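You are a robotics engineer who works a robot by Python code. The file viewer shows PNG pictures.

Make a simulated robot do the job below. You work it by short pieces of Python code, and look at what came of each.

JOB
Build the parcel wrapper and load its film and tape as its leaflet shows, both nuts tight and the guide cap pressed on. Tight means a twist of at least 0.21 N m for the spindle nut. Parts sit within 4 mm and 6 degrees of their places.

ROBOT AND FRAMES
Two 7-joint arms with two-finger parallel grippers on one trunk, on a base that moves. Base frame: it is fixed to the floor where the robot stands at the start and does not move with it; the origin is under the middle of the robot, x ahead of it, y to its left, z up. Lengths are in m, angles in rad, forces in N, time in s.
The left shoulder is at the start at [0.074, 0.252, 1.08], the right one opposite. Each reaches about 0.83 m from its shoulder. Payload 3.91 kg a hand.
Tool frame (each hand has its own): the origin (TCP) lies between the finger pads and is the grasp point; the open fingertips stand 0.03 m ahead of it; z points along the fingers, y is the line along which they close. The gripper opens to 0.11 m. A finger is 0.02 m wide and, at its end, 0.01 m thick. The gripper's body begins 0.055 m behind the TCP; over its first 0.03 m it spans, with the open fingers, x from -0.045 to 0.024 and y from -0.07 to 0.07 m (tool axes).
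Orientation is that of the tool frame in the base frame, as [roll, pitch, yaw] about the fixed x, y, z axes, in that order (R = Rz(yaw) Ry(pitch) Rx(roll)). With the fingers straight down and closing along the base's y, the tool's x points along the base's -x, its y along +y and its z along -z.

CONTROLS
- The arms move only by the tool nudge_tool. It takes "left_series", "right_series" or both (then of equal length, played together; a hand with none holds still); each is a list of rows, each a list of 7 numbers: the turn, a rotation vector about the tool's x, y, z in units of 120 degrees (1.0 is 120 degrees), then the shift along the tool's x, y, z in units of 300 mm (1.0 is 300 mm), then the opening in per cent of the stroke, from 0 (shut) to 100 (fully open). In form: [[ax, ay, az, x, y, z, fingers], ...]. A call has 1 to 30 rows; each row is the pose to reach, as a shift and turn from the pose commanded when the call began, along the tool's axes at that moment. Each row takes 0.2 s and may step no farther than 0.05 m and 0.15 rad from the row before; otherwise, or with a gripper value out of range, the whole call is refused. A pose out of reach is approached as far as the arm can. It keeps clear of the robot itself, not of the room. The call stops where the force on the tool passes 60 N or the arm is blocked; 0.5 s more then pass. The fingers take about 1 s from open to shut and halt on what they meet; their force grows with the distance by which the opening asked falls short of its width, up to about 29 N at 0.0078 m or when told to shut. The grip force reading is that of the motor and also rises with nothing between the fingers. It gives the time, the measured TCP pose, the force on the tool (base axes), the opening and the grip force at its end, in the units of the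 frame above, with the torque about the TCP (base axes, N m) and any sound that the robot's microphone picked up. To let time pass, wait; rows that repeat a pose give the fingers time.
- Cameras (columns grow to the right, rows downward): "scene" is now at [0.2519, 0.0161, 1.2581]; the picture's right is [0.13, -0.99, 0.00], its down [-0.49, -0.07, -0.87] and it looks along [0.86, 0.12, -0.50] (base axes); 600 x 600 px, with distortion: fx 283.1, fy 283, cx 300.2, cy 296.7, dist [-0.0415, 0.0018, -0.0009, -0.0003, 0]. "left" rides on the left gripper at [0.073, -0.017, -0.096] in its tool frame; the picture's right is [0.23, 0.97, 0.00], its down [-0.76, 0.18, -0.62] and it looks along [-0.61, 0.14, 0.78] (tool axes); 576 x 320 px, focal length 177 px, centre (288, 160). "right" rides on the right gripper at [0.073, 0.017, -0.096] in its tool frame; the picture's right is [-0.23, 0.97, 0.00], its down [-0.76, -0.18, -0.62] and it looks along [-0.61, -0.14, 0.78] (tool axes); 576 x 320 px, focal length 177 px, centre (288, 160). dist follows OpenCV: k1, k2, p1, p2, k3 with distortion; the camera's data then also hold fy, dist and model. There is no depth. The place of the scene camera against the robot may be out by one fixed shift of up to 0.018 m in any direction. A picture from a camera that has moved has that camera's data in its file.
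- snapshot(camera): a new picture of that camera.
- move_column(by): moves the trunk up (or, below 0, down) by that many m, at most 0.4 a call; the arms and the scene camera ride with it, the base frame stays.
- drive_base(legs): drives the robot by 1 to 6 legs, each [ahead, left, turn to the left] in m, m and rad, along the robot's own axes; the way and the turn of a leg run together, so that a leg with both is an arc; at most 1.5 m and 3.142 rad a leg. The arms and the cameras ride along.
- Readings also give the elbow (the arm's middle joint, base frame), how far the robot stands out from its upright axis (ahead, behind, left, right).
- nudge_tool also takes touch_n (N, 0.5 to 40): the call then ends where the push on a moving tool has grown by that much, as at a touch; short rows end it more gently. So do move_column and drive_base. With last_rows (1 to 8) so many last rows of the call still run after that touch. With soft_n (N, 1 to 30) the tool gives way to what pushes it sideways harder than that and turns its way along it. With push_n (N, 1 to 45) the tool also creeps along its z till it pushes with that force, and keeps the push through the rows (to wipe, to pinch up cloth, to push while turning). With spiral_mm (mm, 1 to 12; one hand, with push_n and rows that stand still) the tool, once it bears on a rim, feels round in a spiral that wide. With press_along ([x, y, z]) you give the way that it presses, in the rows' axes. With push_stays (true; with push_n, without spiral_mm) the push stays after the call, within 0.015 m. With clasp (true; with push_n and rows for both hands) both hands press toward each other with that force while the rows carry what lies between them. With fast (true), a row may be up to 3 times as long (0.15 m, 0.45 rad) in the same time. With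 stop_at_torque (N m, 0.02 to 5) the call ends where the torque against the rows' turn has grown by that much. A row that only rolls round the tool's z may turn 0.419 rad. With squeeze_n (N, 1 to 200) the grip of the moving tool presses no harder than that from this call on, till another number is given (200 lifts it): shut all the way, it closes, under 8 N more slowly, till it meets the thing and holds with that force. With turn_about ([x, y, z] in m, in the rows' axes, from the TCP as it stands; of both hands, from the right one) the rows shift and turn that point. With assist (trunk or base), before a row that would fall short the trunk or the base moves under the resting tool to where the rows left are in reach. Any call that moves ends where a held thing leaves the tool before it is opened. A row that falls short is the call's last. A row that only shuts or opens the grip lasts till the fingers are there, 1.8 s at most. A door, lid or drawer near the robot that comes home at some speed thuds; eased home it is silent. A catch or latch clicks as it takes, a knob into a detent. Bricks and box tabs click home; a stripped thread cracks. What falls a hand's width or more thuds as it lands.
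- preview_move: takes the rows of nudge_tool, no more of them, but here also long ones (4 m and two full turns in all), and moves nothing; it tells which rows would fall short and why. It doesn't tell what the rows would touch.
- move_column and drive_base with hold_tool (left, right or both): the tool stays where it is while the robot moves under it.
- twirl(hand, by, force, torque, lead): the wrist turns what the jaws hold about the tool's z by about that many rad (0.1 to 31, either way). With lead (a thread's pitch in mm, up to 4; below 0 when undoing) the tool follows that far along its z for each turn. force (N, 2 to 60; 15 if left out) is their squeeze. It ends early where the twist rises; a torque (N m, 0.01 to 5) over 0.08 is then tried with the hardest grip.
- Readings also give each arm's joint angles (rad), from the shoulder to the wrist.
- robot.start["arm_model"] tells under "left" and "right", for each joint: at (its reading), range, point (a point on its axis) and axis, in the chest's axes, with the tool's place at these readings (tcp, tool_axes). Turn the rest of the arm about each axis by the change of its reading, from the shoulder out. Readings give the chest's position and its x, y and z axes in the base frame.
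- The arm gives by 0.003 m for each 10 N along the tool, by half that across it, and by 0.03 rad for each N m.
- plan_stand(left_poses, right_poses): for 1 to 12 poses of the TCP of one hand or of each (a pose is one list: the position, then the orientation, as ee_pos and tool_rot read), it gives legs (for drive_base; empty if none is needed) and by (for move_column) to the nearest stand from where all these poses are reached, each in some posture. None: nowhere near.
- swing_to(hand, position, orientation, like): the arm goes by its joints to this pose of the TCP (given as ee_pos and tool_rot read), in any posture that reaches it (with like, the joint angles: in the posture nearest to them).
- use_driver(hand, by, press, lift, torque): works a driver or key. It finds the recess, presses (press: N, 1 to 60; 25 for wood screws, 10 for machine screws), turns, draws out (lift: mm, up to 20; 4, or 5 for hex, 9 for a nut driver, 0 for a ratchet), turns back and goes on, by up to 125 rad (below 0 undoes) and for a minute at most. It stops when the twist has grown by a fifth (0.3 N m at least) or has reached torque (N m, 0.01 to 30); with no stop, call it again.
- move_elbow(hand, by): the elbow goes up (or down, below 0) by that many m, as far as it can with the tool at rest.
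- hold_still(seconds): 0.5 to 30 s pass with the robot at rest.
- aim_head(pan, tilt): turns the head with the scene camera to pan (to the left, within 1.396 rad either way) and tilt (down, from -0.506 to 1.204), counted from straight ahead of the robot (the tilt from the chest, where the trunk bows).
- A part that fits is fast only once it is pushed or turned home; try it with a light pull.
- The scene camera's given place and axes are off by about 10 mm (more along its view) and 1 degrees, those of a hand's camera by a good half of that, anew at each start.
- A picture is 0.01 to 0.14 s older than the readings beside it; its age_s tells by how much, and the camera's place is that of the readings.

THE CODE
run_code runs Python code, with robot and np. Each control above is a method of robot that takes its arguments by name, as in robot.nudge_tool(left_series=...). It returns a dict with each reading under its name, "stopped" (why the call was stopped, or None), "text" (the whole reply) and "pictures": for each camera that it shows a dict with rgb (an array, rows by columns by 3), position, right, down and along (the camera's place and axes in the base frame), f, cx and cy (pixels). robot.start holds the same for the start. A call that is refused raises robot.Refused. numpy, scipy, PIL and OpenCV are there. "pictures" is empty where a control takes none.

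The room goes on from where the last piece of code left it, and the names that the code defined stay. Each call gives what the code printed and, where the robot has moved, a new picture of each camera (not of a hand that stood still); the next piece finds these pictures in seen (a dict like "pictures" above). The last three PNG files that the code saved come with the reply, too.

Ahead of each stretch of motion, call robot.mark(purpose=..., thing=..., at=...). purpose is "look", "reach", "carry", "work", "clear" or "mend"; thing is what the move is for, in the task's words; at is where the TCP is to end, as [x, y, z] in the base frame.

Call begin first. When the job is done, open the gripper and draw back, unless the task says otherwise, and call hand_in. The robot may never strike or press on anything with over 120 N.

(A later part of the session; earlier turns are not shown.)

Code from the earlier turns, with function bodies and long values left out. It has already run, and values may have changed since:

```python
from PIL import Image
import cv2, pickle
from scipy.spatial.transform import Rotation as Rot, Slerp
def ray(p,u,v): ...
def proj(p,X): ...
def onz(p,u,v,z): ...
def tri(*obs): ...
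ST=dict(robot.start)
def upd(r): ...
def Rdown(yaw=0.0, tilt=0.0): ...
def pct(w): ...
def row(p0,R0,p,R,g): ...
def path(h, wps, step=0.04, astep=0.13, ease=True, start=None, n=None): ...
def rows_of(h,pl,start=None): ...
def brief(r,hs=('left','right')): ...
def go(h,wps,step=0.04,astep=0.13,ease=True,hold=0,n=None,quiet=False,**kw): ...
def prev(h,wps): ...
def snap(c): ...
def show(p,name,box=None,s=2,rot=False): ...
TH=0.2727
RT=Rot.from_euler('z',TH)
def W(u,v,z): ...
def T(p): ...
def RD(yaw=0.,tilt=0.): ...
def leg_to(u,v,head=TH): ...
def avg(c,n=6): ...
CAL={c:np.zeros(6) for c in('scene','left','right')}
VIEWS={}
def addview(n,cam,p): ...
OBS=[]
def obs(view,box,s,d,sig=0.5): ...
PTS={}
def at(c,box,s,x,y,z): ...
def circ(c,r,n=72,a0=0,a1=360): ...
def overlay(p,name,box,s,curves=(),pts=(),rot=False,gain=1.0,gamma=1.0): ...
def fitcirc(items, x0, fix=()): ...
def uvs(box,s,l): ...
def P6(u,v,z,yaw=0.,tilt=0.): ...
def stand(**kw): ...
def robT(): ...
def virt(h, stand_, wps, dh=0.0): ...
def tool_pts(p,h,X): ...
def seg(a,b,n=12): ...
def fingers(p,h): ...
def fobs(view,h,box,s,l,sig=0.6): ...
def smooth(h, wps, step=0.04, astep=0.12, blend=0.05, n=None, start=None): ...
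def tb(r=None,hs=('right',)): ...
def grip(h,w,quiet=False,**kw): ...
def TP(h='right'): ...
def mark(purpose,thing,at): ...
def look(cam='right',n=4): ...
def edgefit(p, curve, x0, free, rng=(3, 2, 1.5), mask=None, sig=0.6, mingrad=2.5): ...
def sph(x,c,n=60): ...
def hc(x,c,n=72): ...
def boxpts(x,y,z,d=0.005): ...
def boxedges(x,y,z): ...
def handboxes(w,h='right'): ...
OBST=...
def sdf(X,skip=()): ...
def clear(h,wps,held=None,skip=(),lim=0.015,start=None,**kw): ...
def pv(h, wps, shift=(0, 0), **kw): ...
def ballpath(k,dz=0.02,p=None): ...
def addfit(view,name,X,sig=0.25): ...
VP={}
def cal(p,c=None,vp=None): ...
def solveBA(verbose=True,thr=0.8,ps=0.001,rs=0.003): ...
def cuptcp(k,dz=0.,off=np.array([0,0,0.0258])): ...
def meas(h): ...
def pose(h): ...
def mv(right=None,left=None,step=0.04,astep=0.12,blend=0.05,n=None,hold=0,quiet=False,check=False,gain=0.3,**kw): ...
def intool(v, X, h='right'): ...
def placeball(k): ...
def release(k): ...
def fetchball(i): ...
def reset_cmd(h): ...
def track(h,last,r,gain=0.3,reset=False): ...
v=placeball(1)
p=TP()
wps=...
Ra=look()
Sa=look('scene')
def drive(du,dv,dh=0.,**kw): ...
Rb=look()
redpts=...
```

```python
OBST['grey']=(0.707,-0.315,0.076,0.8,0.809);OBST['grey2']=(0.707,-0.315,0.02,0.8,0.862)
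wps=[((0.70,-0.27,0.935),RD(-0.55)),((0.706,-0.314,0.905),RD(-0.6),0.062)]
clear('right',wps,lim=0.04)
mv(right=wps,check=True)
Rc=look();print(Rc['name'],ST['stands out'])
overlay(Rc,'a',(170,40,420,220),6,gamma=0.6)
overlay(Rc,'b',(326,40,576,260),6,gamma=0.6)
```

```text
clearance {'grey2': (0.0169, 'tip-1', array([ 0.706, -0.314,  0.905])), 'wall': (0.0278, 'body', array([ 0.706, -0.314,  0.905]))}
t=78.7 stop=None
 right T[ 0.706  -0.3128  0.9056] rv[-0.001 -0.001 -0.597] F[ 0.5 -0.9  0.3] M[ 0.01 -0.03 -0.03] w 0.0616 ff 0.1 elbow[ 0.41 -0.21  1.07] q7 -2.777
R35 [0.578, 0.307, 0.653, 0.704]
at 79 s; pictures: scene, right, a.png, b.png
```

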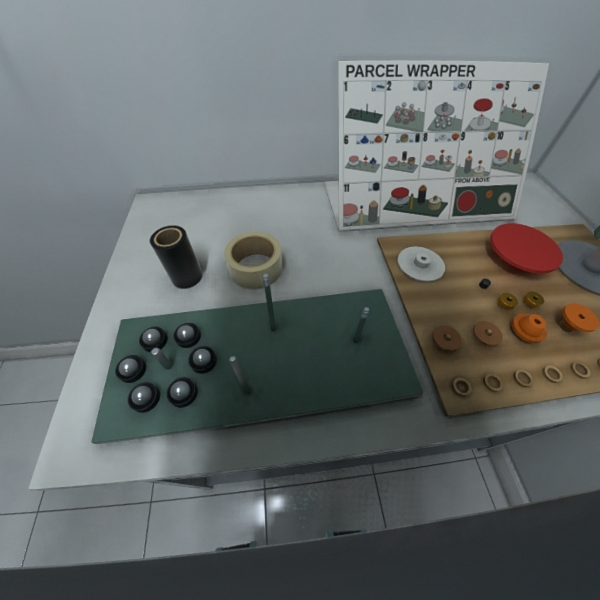

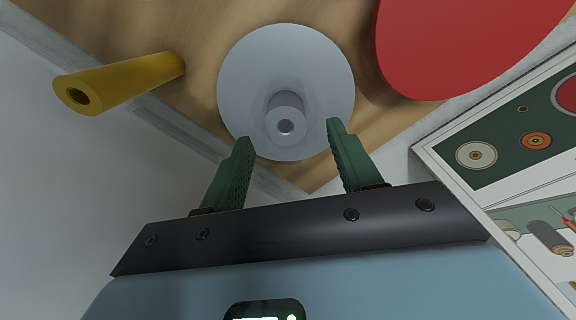

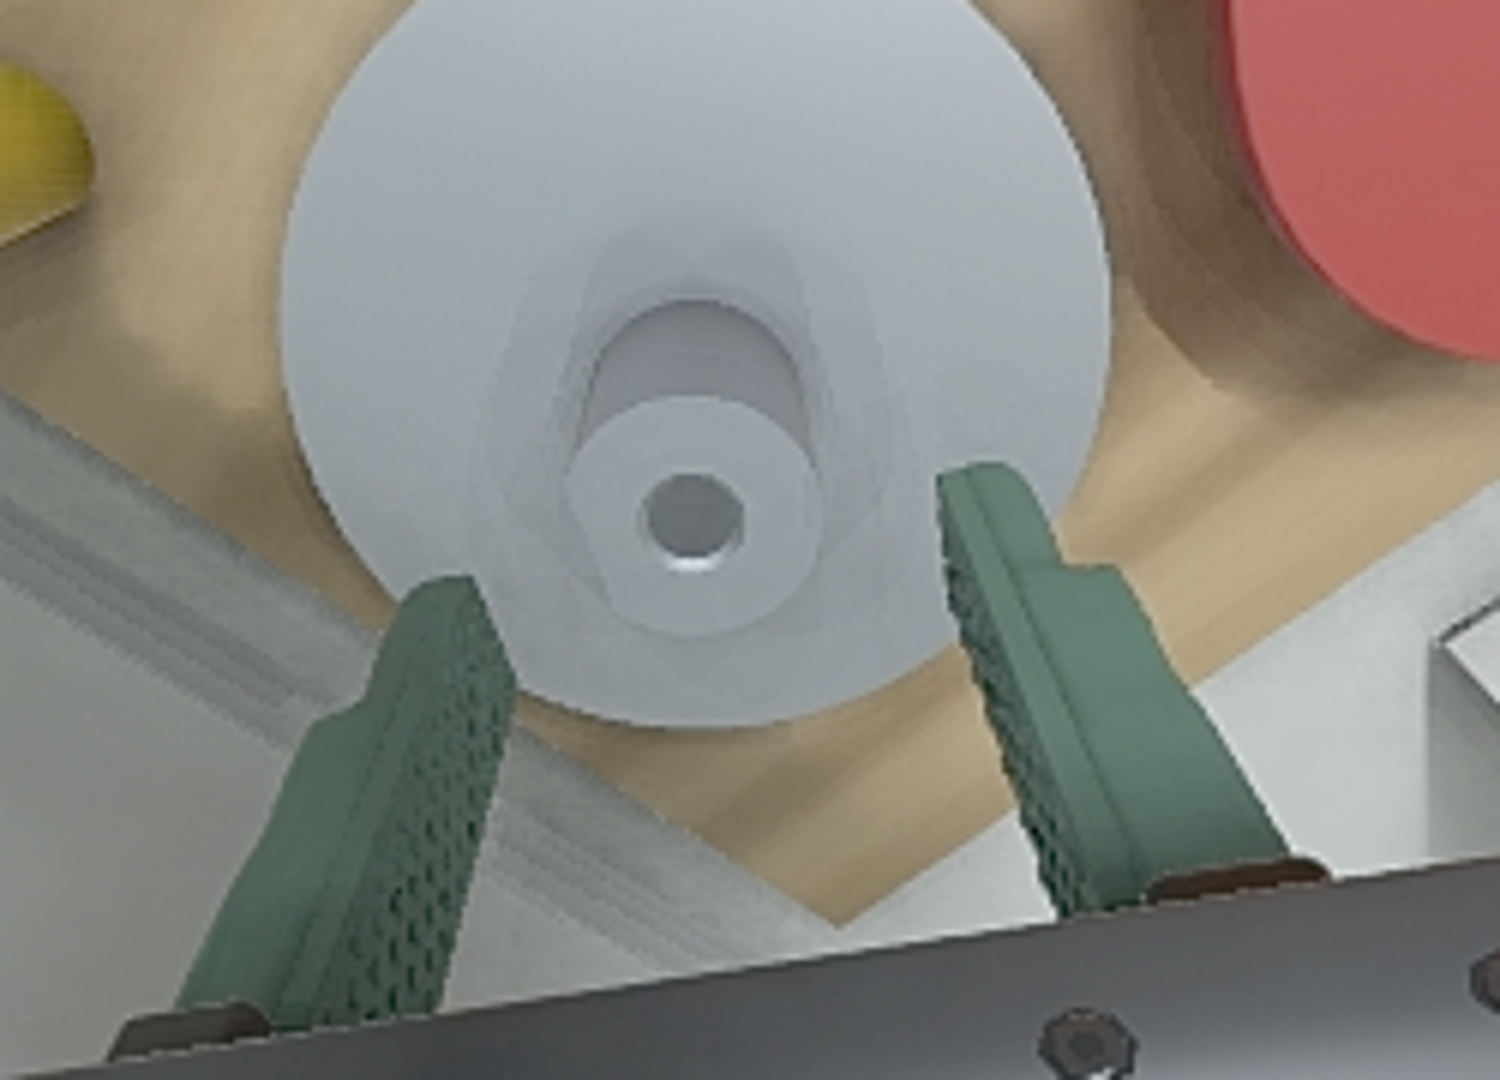

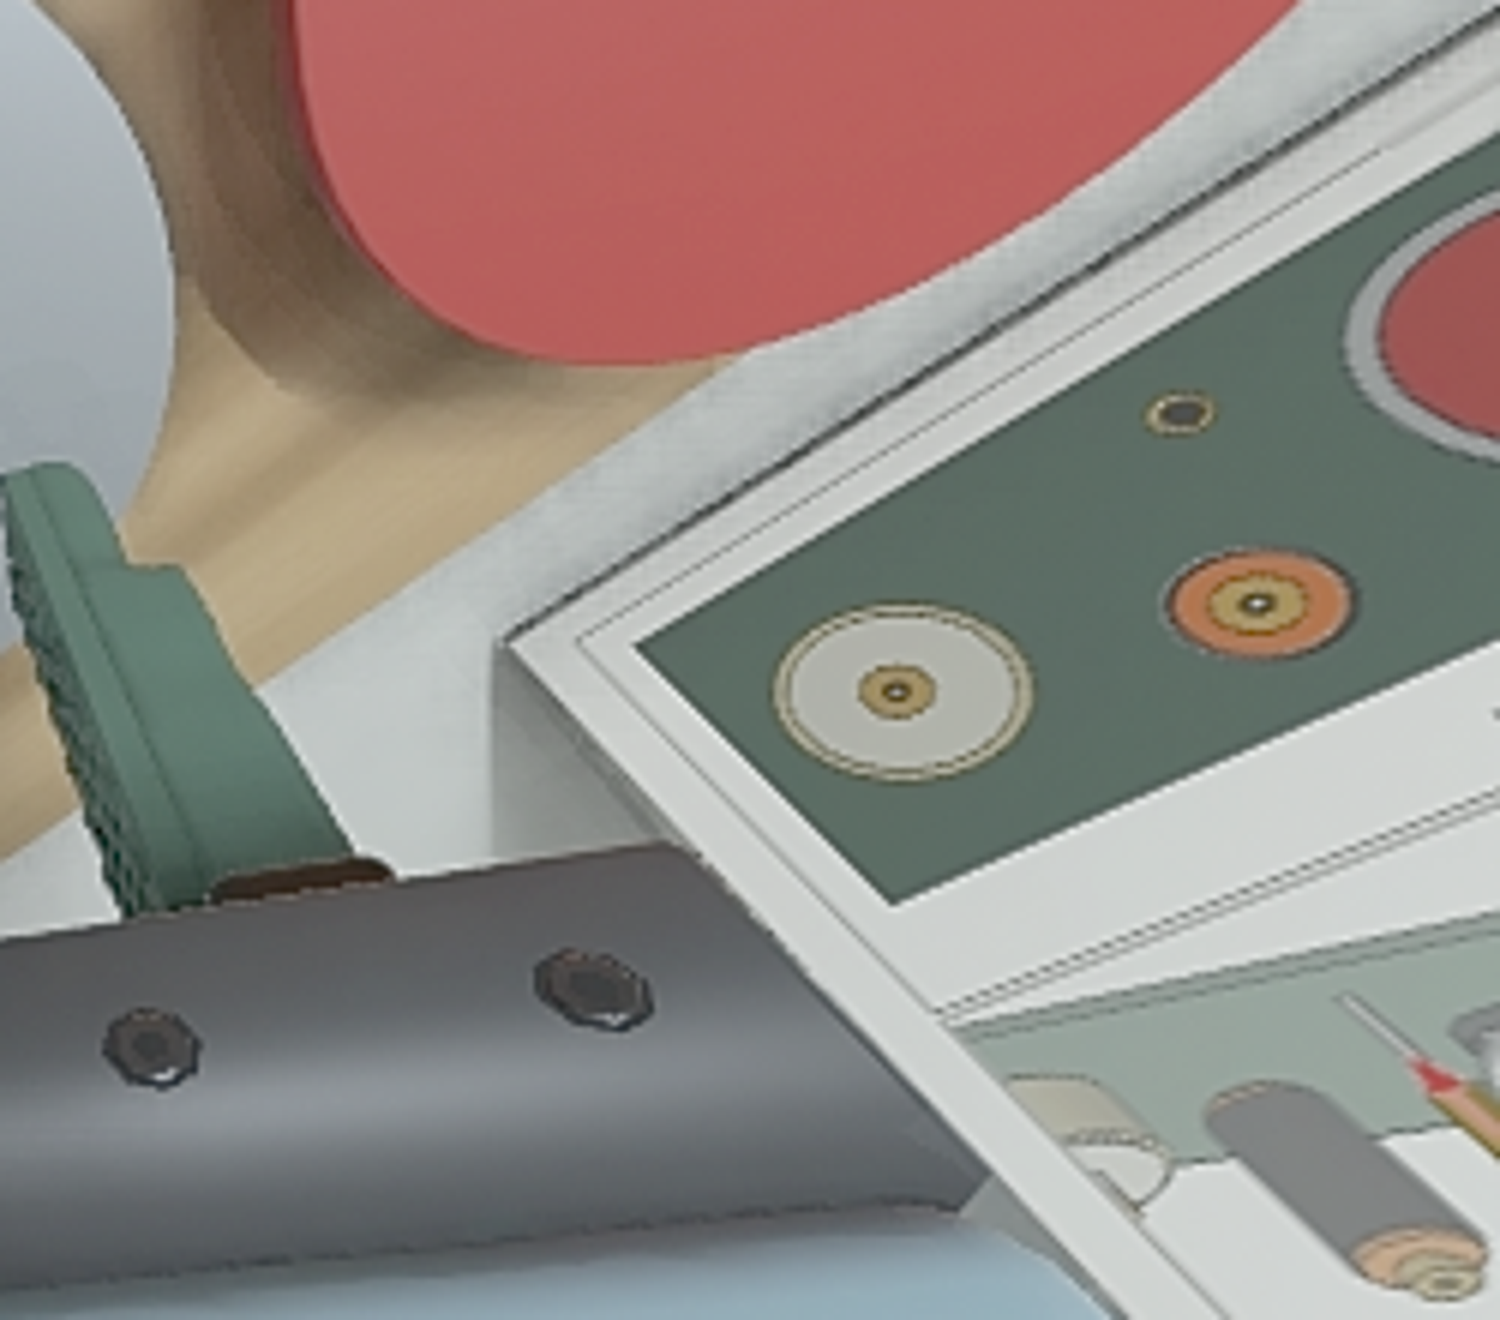

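```python
def enh(p,name,box,s,lo=1,hi=99,rot=False):
    a=p['rgb'][box[1]:box[3],box[0]:box[2]].astype(np.float32);l,h_=np.percentile(a,lo),np.percentile(a,hi)
    a=np.clip((a-l)/(h_-l),0,1)*255;im=Image.fromarray(a.astype(np.uint8)).resize((int(a.shape[1]*s),int(a.shape[0]*s)),Image.BICUBIC)
    (im.rotate(180) if rot else im).save(name+'.png')
big=avg('right',16)
enh(big,'a',(250,78,322,156),14,0.5,99.5)
Sb=look('scene',12);enh(Sb,'b',(395,70,545,225),9)
enh(VIEWS['L4'],'c',(0,200,100,260),14,rot=True)
```

```text
at 79 s; pictures: a.png, b.png, c.png
```

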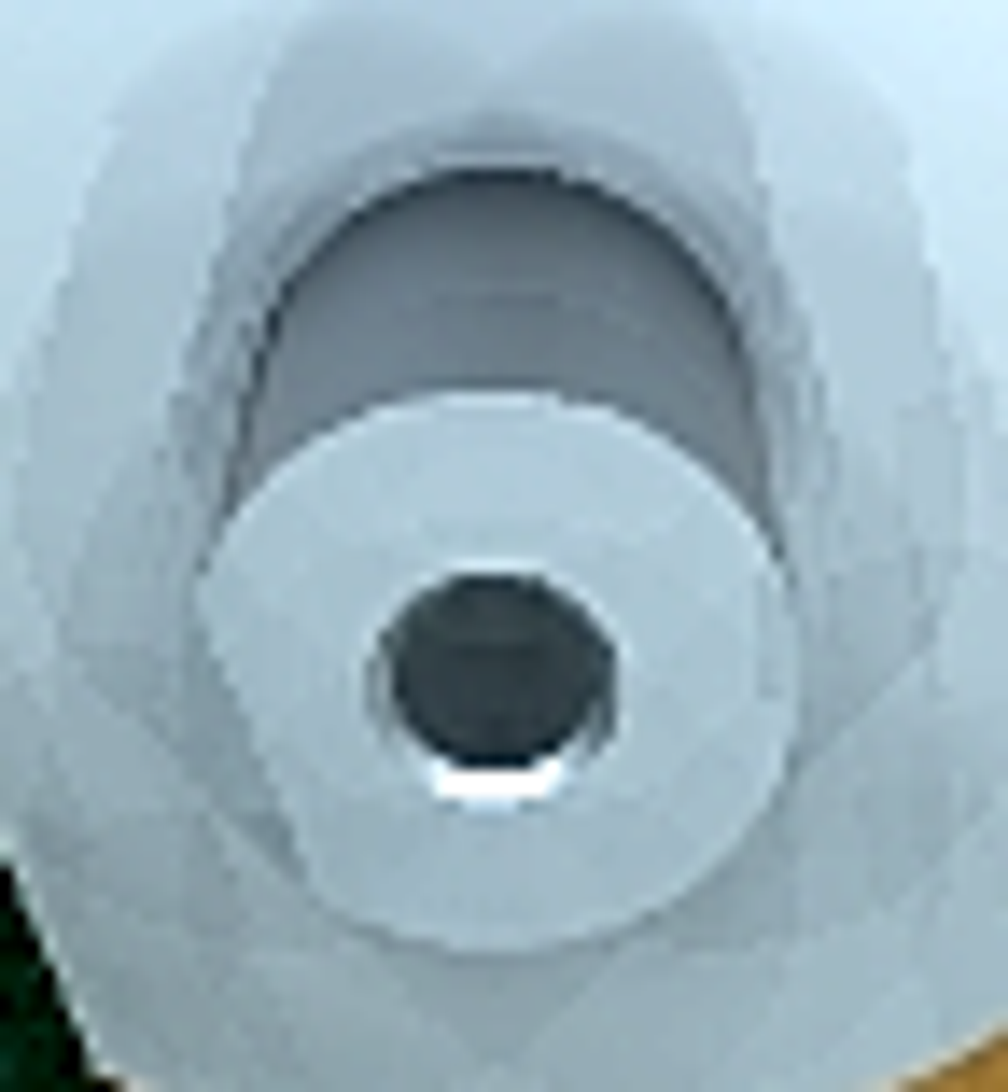

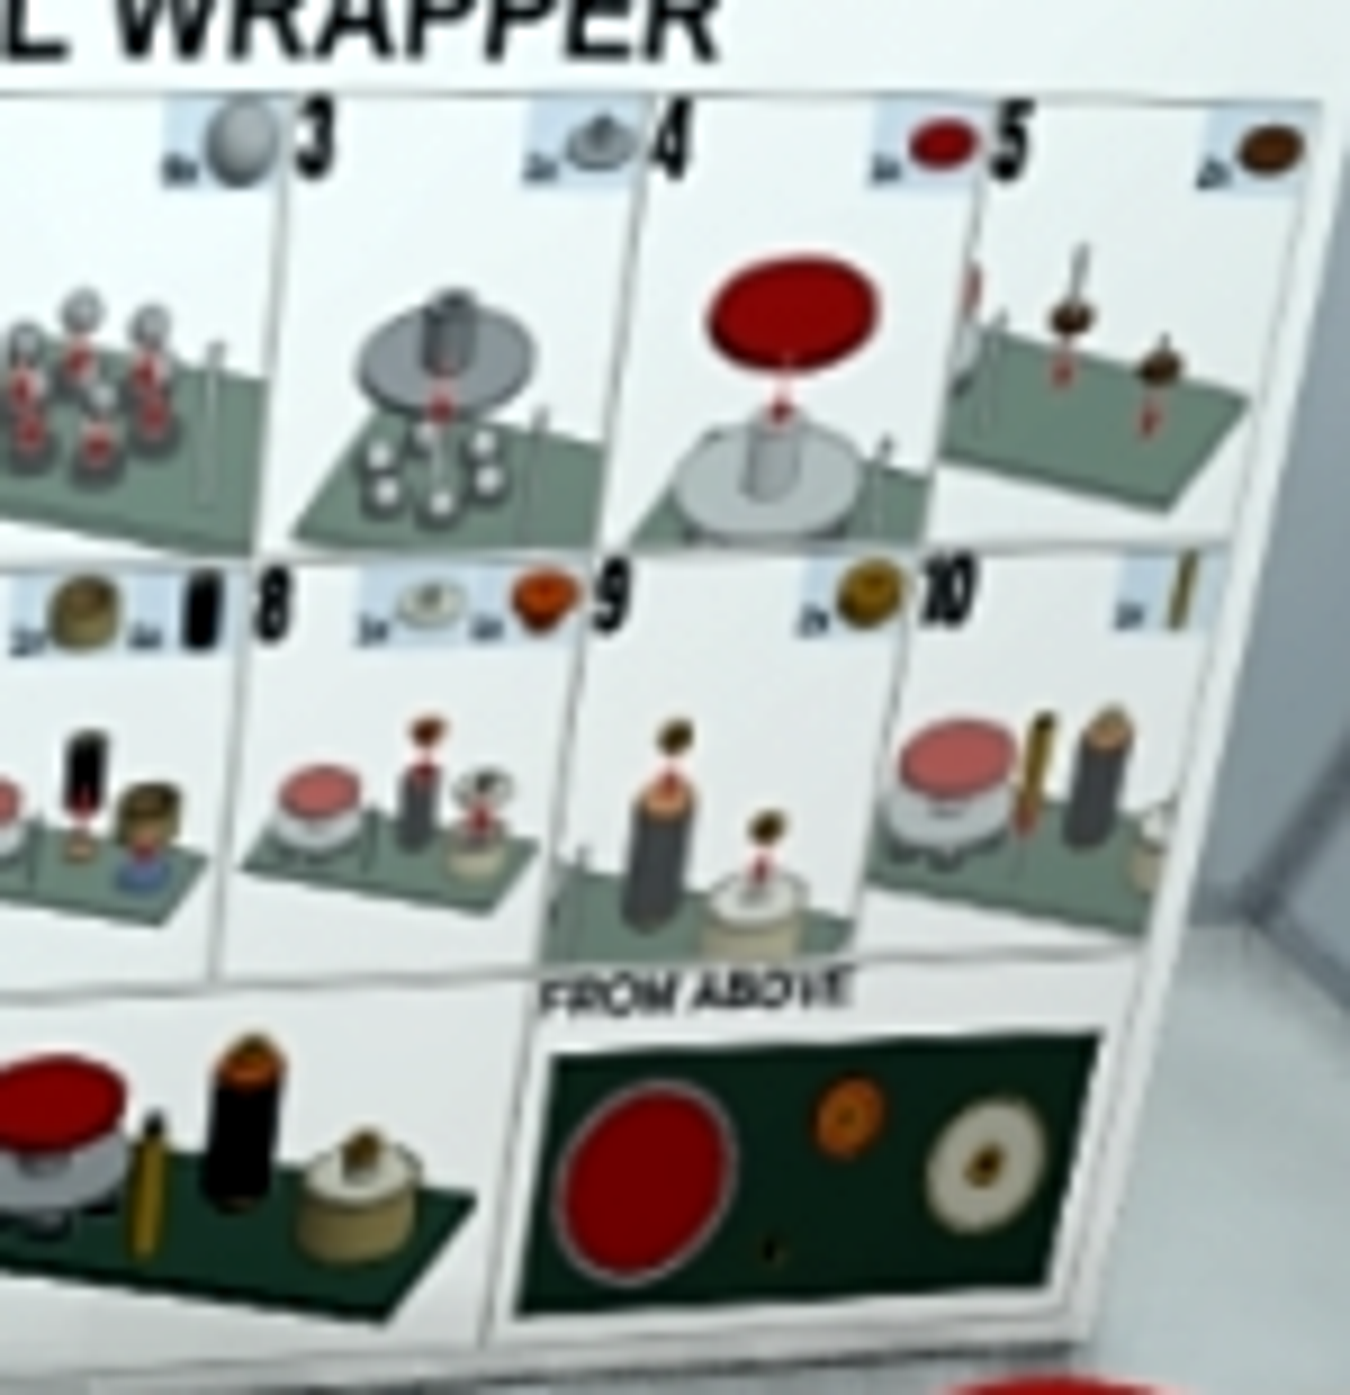

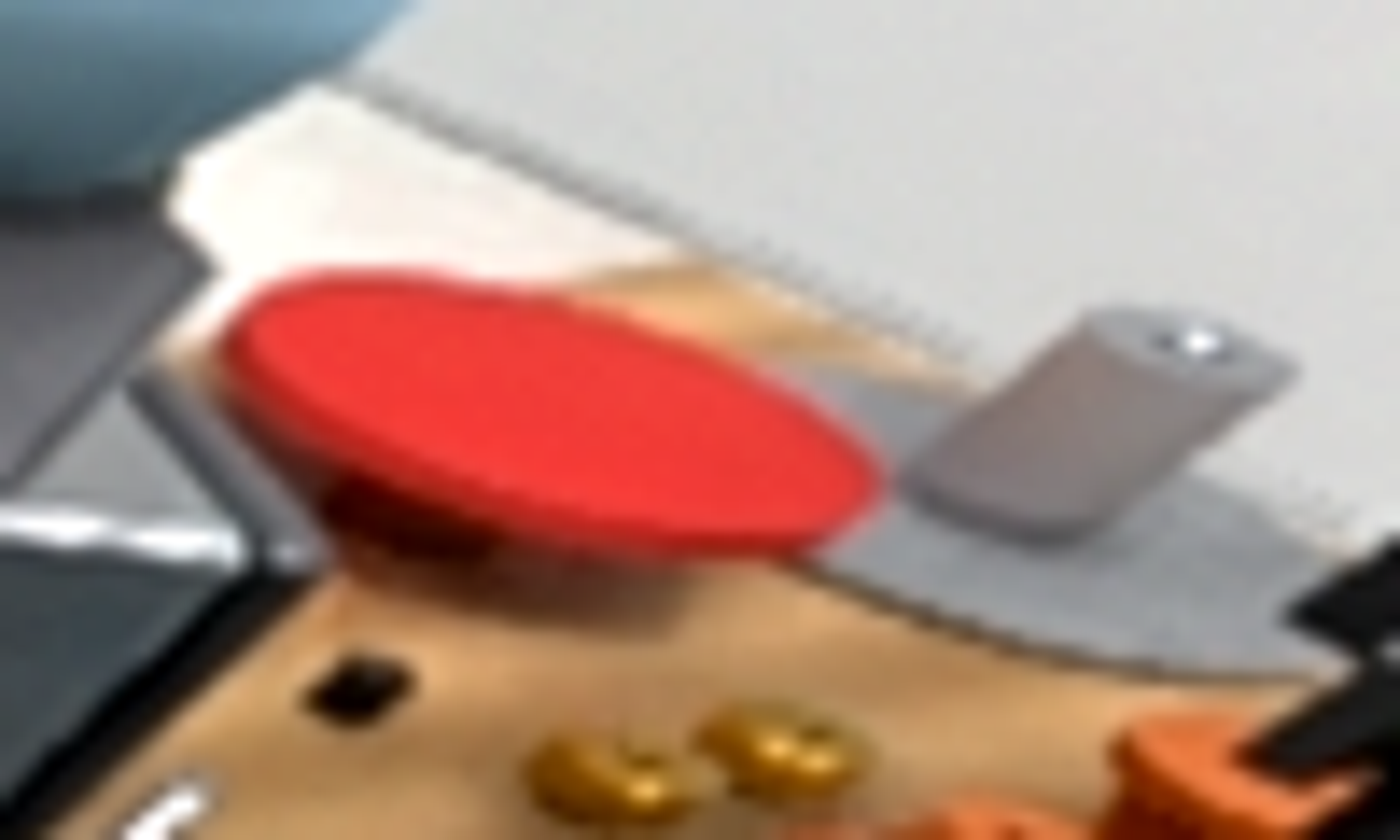

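```python
Rc['rgb']=big['rgb'];c=cal(Rc)
xd=edgefit(Rc,hc,[0.707,-0.315,0.8075,0.075],[0,1,2],rng=(5,3,2,1.5));print('disc',xd[:3])
xd2=edgefit(Rc,hc,[0.707,-0.315,0.8075,0.075],[0,1,3],rng=(5,3,2,1.5));print('disc',xd2[:3])
b=(250,78)
top=uvs(b,14,[(215,550),(280,460),(380,410),(500,392),(620,412),(720,475),(785,570),(800,670),(780,780),(700,890),(600,942),(500,953),(400,940)])
for x0 in (xd[0],xd2[0]):
    xt=fitcirc([(Rc,top)],[*x0[:2],0.859,0.02],fix=(0,));print('top',xt)
    print('foot',fitcirc([(Rc,uvs(b,14,[(245,430),(280,310),(370,205),(500,168),(630,200),(720,290),(760,400)]))],[*x0[:3],0.02],fix=(2,)))
z=xt[0][2]
A=onz(c,*uvs(b,14,[(200,610)])[0],z);B=onz(c,*uvs(b,14,[(305,890)])[0],z);d=(B-A)/np.linalg.norm(B-A);n=np.array([d[1],-d[0],0]);dist=(A-xt[0][:3])@n
print(A,B,'flat normal',np.degrees(np.arctan2(*(n*np.sign(dist))[1::-1])),abs(dist))
print('hole',fitcirc([(Rc,uvs(b,14,[(368,680),(410,590),(500,565),(590,595),(622,680),(590,770),(500,808),(410,775)]))],[*xt[0][:3],0.008],fix=(2,)))
print('red',edgefit(Rc,hc,[0.7444,-0.1635,0.843,0.065],[0,1,3],rng=(4,2,1.5))[:3])
```

```text
disc (array([ 0.7062, -0.3139,  0.8102,  0.075 ]), 0.10105654065216872, 68)
disc (array([ 0.7069, -0.3147,  0.8075,  0.0761]), 0.10105654102600627, 68)
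top (array([ 0.7062, -0.3141,  0.8545,  0.0204]), 0.22346104285878415)
foot (array([ 0.7065, -0.3141,  0.8102,  0.0203]), 0.22679476202233287)
top (array([ 0.7069, -0.315 ,  0.8524,  0.0207]), 0.2234629514761358)
foot (array([ 0.7072, -0.315 ,  0.8075,  0.0206]), 0.22679173133422503)
[ 0.6888 -0.3234  0.8524] [ 0.7074 -0.3353  0.8524] flat normal -122.5732490932554 0.01686685541843148
hole (array([ 0.7067, -0.3146,  0.8524,  0.0088]), 0.2566978306197411)
red (array([ 0.7428, -0.1643,  0.843 ,  0.0647]), 0.12961286997562943, 37)
at 79 s; pictures: none, as the robot has not moved
```

```python
YG=-0.569
gc=np.array([0.7066,-0.3143]);yv=np.array([-np.sin(YG),np.cos(YG)])
# relative to the camera's own pose reading, so that reading noise cancels
def toolpose_from_view(v,h='right'):
    # tool pose (table frame) that is consistent with the camera pose of this view
    M=np.array([v['right'],v['down'],v['along']]).T;U_,_,V_=np.linalg.svd(M);M=U_@V_
    Rt=Rot.from_matrix(M@MOUNT[h][1].T);p=v['position']-Rt.apply(MOUNT[h][0]);p=T(p);Rt=RT.inv()*Rt
    vp=VP.get(v['name'])
    if vp is not None:
        cp=T(v['position']);G=Rot.from_rotvec(vp[3:]);p=cp+vp[:3]+G.apply(p-cp);Rt=G*Rt
    return p,Rt
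MOUNT={}
for h in('right','left'):
    vs=[p for p in VIEWS.values() if p['cam']==h and p['name'][1:]!='0']
    ps=[];Ms=[]
    for p in vs:
        Rt=Rot.from_euler('xyz',p['st'][h+'_tool_rot']);ps.append(Rt.inv().apply(p['position']-np.array(p['st'][h+'_ee_pos'])));Ms.append(Rt.inv()*Rot.from_matrix(np.array([p['right'],p['down'],p['along']]).T))
    Mm=Rot.concatenate(Ms).mean();MOUNT[h]=(np.mean(ps,0),Mm.as_matrix());print(h,np.mean(ps,0),np.std(ps,0),Mm.as_matrix().T,(Mm.inv()*Rot.concatenate(Ms)).as_rotvec().std(0))
pt,Rt=toolpose_from_view(Rc);print(pt,TP(),T(meas('right')[0]))
tg=np.array([*(gc+0.0017*yv),0.855])+(TP()-pt)*0.7
mv(right=[(tg,RD(YG),0.054)],step=0.025)
mark('work','grip turntable hub',tg)
grip('right',0,squeeze_n=200)
Rd=look();overlay(Rd,'a',(130,0,450,220),4.5,gamma=0.6)
```

```text
right [ 0.0723  0.0172 -0.0965] [0.0008 0.0008 0.0008] [[-0.227   0.9739  0.    ]
 [-0.762  -0.1776 -0.6227]
 [-0.6065 -0.1414  0.7824]] [0.0012 0.0011 0.0013]
left [ 0.0718 -0.0168 -0.0951] [0.0005 0.0012 0.0005] [[ 0.2282  0.9736  0.0013]
 [-0.7615  0.1793 -0.6229]
 [-0.6067  0.1411  0.7823]] [0.0015 0.0013 0.0012]
[ 0.7062 -0.3103  0.9055] [ 0.706  -0.3128  0.9056] [ 0.7054 -0.3118  0.9059]
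t=80.0 stop=None
 right T[ 0.7069 -0.3146  0.8556] rv[-0.     0.    -0.569] F[-1.2 -0.2 -0.4] M[-0.01  0.   -0.02] w 0.0542 ff 0.0 elbow[ 0.42 -0.21  1.05] q7 -2.819
t=80.8 stop=None
 right T[ 0.7069 -0.3146  0.8556] rv[-0.     0.    -0.569] F[-1.2 -0.8 -0.8] M[ 0.2  -0.1   0.05] w 0.0398 ff 29.1 elbow[ 0.42 -0.21  1.05] q7 -2.819
 * left_mean force: [0.18, -0.05, -0.02]
 * right_mean force: [0.02, -0.23, 0.4]
at 81 s; pictures: scene, right, a.png
```

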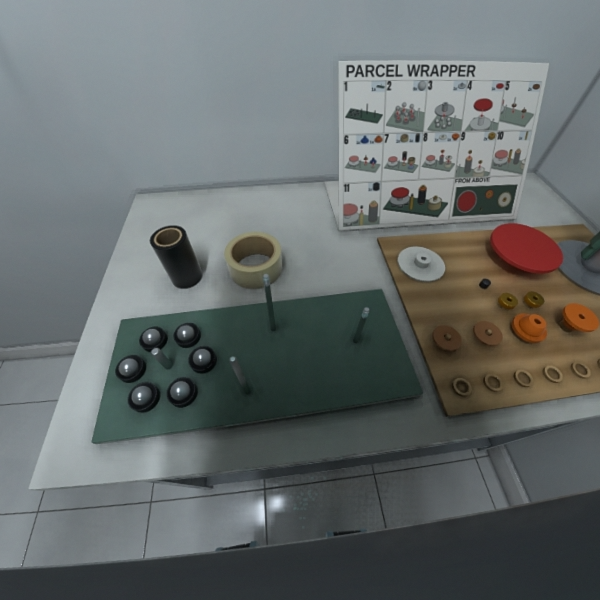

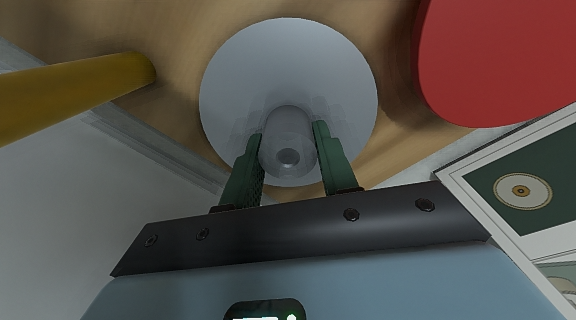

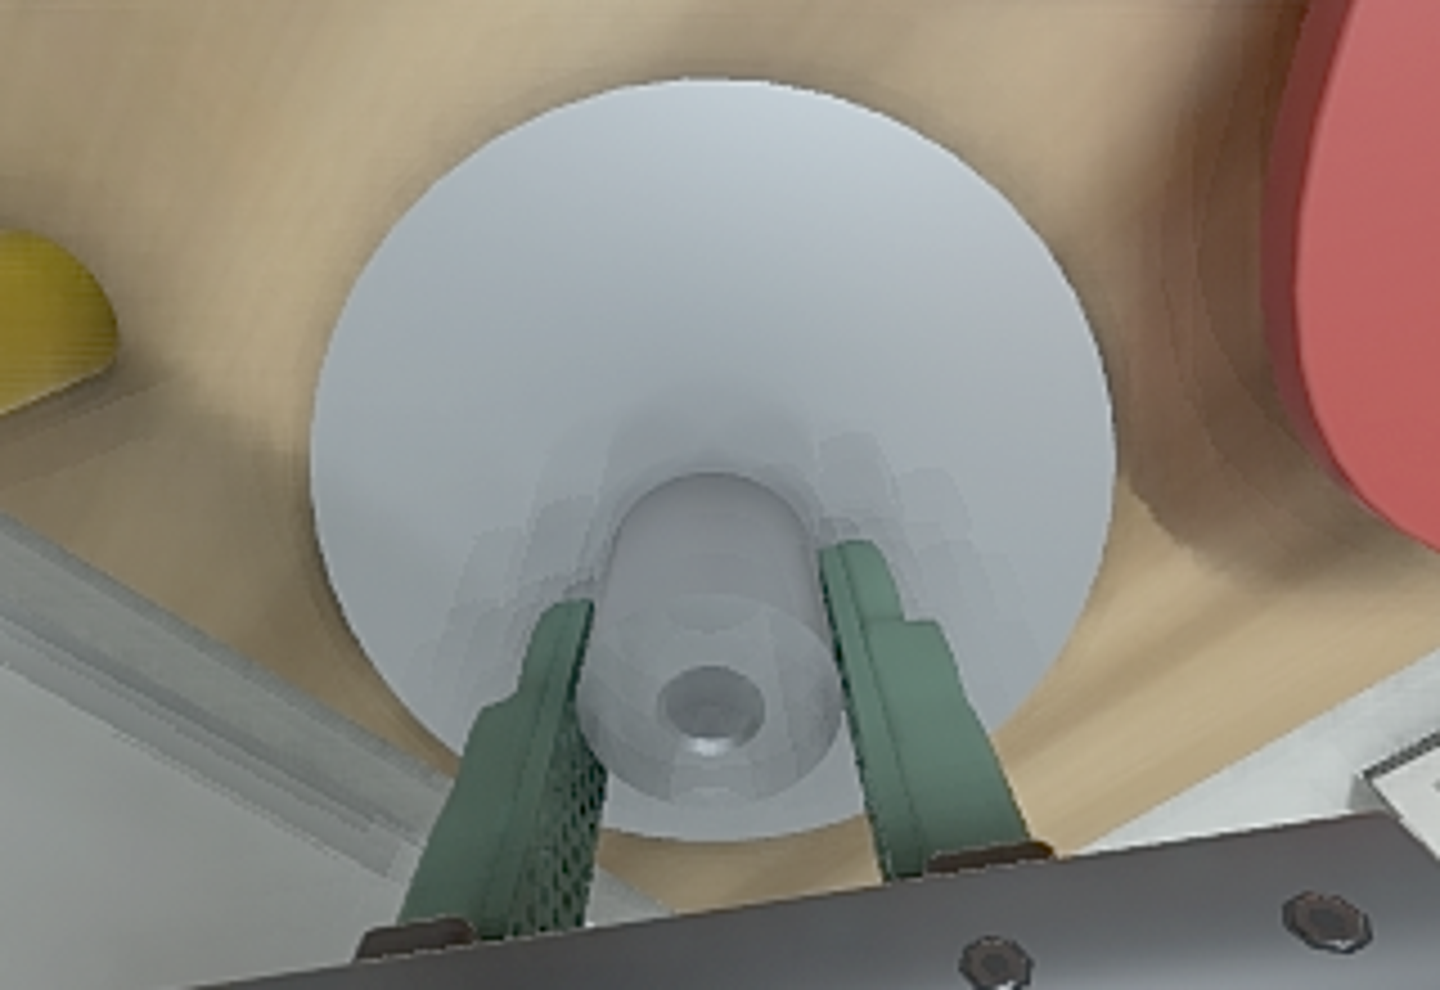

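```python
Rd['rgb']=avg('right',16)['rgb']
enh(Rd,'a',(250,100,326,190),12,3,99.5)
enh(VIEWS['R2'],'b',(115,175,170,220),18,1,99.5)
def tcam(v,h='right'):
    # corrected camera in the TOOL frame, as a view dict usable by cal-free fits
    c=CAL[h];M=MOUNT[h][1];q={'rgb':v['rgb'],'f':v['f']*(1+c[6]),'cx':v['cx'],'cy':v['cy'],'raw':True,'name':'tool'}
    q['position']=MOUNT[h][0]+M@c[:3];q['right'],q['down'],q['along']=(M@Rot.from_rotvec(c[3:6]).as_matrix()).T;return q
_cal=cal
def cal(p,c=None,vp=None): return p if p.get('raw') else _cal(p,c,vp)
def tc(x,c,n=90):
    # circle with centre x[:3], radius x[3], tilts x[4:6]
    return x[:3]+Rot.from_rotvec([x[4],x[5],0]).apply(circ([0,0,0],x[3],n))
tv=tcam(Rd)
for r_ in(0.075,0.076): print(edgefit(tv,hc,[0,0,0.046,r_],[0,1,2],rng=(5,3,2,1.5))[:3])
print(fitcirc([(tv,uvs((130,0),4.5,[(657,708),(675,677),(712,665),(750,678),(766,708),(748,742),(712,754),(675,741)]))],[0,0,0.002,0.0088],fix=(3,)))
```

```text
(array([0.0005, 0.0001, 0.0453, 0.075 ]), 0.11158749252480757, 66)
(array([-0.0004, -0.0001,  0.0472,  0.076 ]), 0.1040664619245954, 66)
(array([-0.0039, -0.0009,  0.0069,  0.0088]), 0.11603705923724782)
at 81 s; pictures: a.png, b.png
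```

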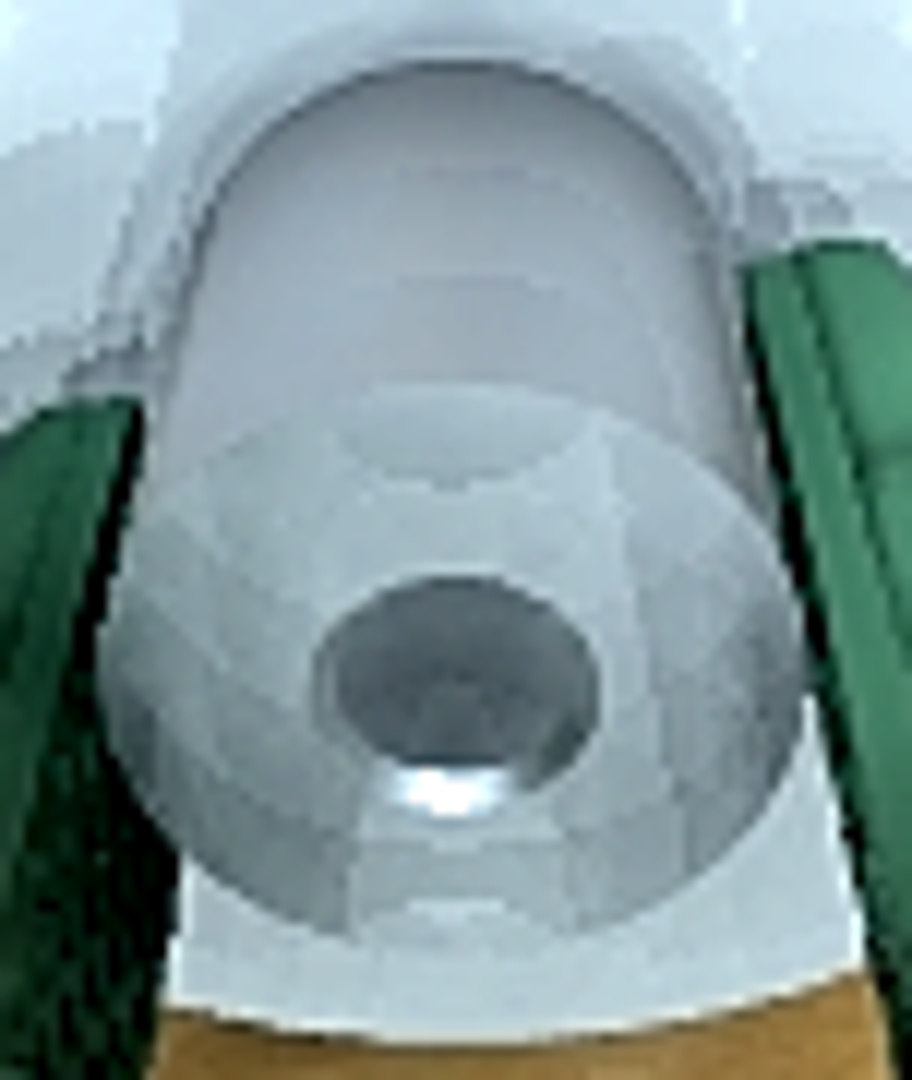

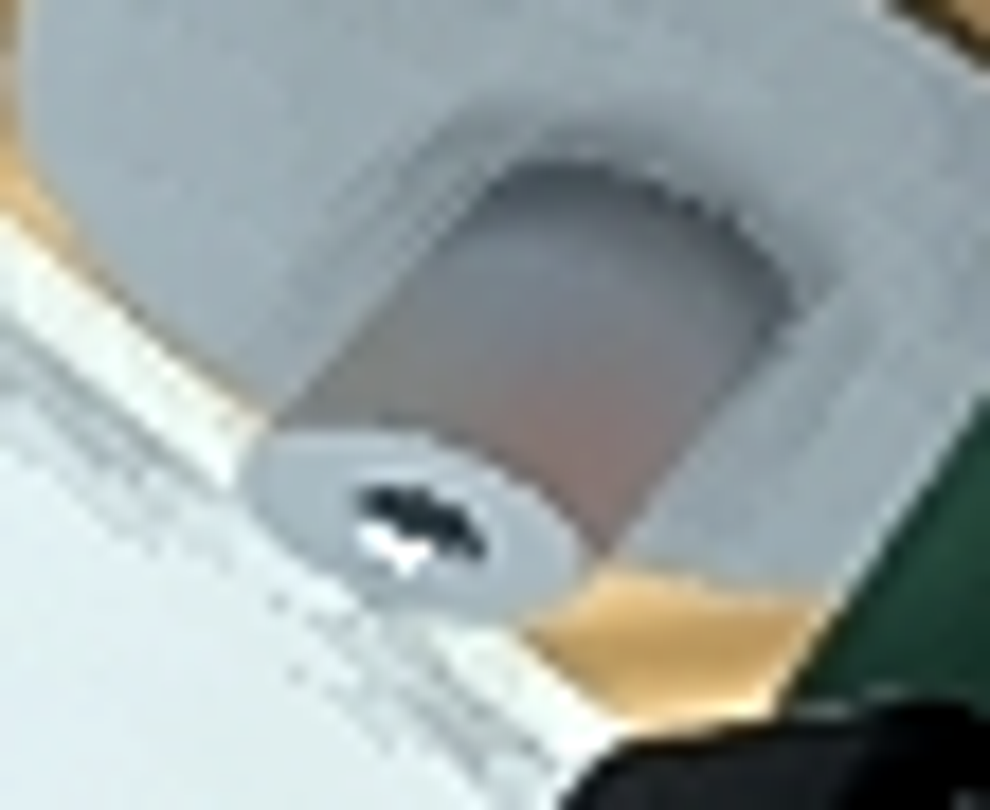

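```python
def cylpts(r,z0,z1,c=(0,0),n=48): return np.vstack([circ([c[0],c[1],z],rr,n) for z in np.linspace(z0,z1,max(2,int((z1-z0)/0.01)+2)) for rr in ((r,) if z0<z<z1 else np.linspace(r,0.004,max(2,int(r/0.008))))])
PV=PTS['pT'][:2].copy();p=TP()
del OBST['grey'],OBST['grey2']
wps=[((p[0],p[1],0.95),RD(YG)),((0.66,-0.15,1.0),RD(-0.3)),((0.58,0.15,1.025),RD(0.1)),((0.58,0.40,1.025),RD(0.4)),((*PV,1.015),RD(0.4)),((*PV,0.93),RD(0.4))]
clear('right',wps,cylpts(0.076,0.045,0.052),lim=0.03)
mark('carry','grey turntable onto the pivot',(*PV,0.89))
mv(right=wps,check=True,step=0.045)
Re=look();Se=look('scene');print(Re['name'])
tv=tcam(Re);xd=edgefit(tv,hc,[0,0,0.0455,0.075],[0,1,2]);print(xd[:3])
overlay(Re,'a',(0,0,576,260),2.6,pts=list(PTS.values()),gamma=0.55)
```

```text
clearance {'pivot': (0.018, 'held', array([0.58 , 0.488, 0.93 ])), 'red': (0.012, 'held', array([ 0.707, -0.315,  0.887])), 'wall': (0.0272, 'body', array([ 0.707, -0.315,  0.863])), 'table': (0.0077, 'held', array([ 0.707, -0.315,  0.863]))}
t=85.8 stop=None
 right T[0.5793 0.4881 0.9297] rv[-0.    -0.001  0.4  ] F[ 0.4  0.6 -2.7] M[-0.   -0.01  0.01] w 0.0398 ff 28.8 elbow[0.57 0.18 1.11] q7 -1.906
R38
(array([0.0005, 0.0001, 0.0452, 0.075 ]), 0.1031104553604077, 66)
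at 86 s; pictures: scene, right, a.png
```

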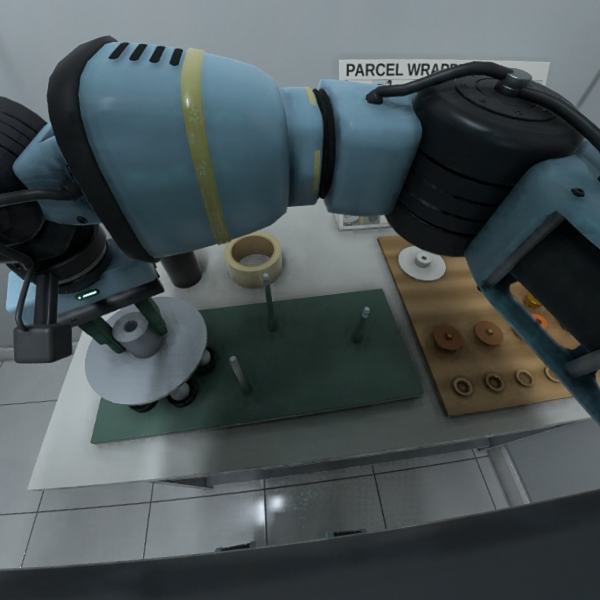

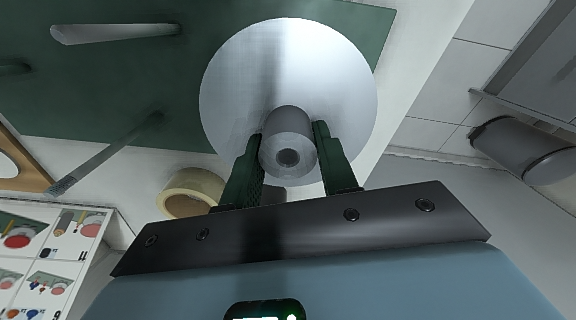

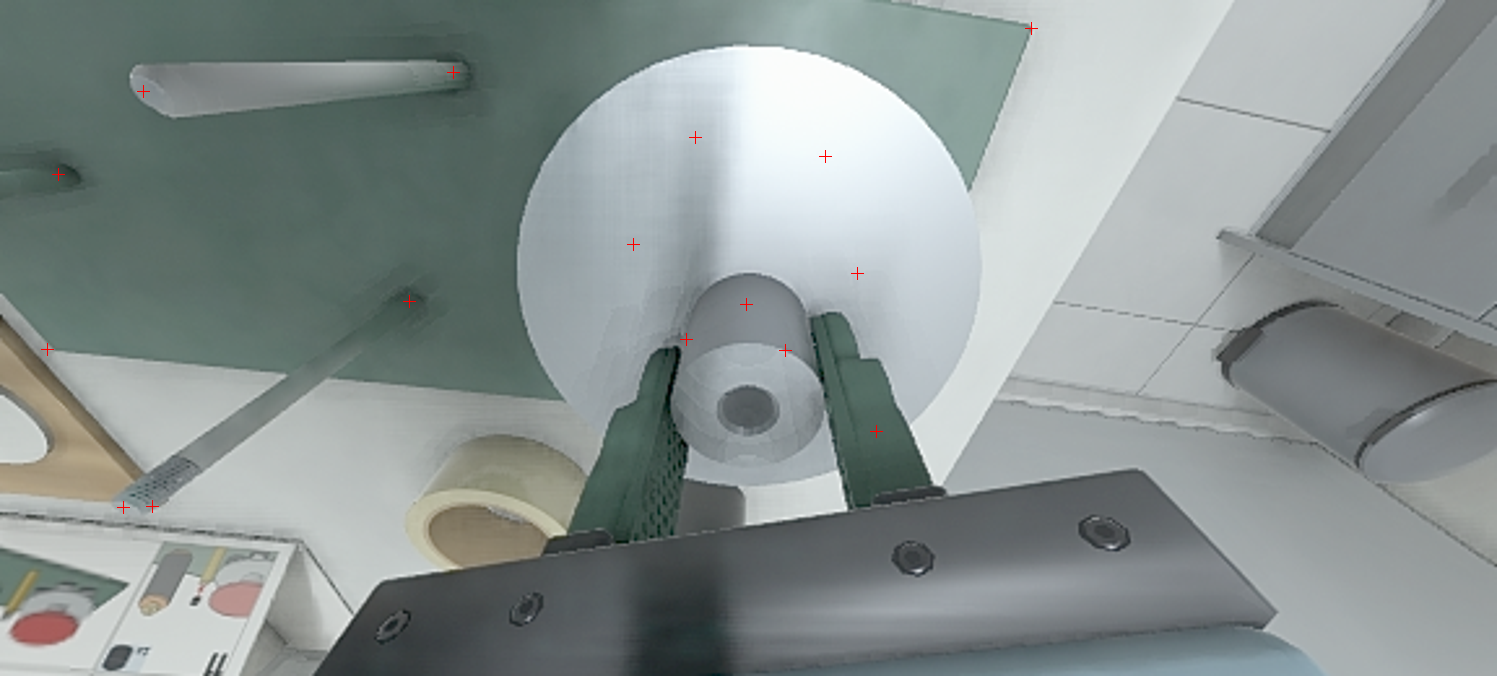

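```python
def tiles(items,name,s=10,hw=13,cols=5,gamma=0.55,markpred=True):
    # items: (view,pointname or xyz); prints each tile's origin
    ims=[];info=[]
    for vn,k in items:
        p=VIEWS[vn];X=PTS[k] if isinstance(k,str) else k;u,v=proj(cal(p),X);x0,y0=int(round(u))-hw,int(round(v))-hw
        a=np.array(Image.fromarray(p['rgb']).crop((x0,y0,x0+2*hw,y0+2*hw))).astype(float)
        nz=a[a.sum(2)>0];l,h_=(np.percentile(nz,0.5),np.percentile(nz,99.7)) if len(nz) else (0,255)
        a=np.clip((a-l)/(h_-l+1e-6),0,1)**0.8*255
        im=np.array(Image.fromarray(a.astype(np.uint8)).resize((2*hw*s,2*hw*s),Image.BICUBIC))
        if markpred: cv2.drawMarker(im,(int((u-x0)*s),int((v-y0)*s)),(255,0,0),cv2.MARKER_CROSS,8,1)
        cv2.putText(im,f"{vn} {k if isinstance(k,str) else ''}",(3,14),0,0.5,(255,255,0),1)
        ims.append(np.pad(im,((0,300-im.shape[0]),(0,300-im.shape[1]),(0,0))));info.append((vn,k,x0,y0))
    while len(ims)%cols: ims.append(np.zeros_like(ims[0]))
    Image.fromarray(np.vstack([np.hstack(ims[i:i+cols]) for i in range(0,len(ims),cols)])).save(name+'.png')
    TIL[name]=(info,s,cols)
TIL={}
def pick(name,l,sig=0.4):
    info,s,cols=TIL[name]
    for x,y in l:
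        vn,k,x0,y0=info[int(y//300)*cols+int(x//300)];OBS[:]=[o for o in OBS if not(o[0]==vn and o[1]==k)];OBS.append((vn,k,x0+(x%300)/s,y0+(y%300)/s,sig))
tiles([('R38',k) for k in('gT','gB','fT','fB','FL','BR','tB')]+[('R30',k) for k in('FL','gB','pT','fB')]+[('R25',k) for k in('FL','gB','fB')]+[('R20',k) for k in('FL','gB','fB')]+[('R16',k) for k in('fB','BL')]+[('R12','BL')],'a',hw=14)
```

```text
at 86 s; pictures: a.png
```

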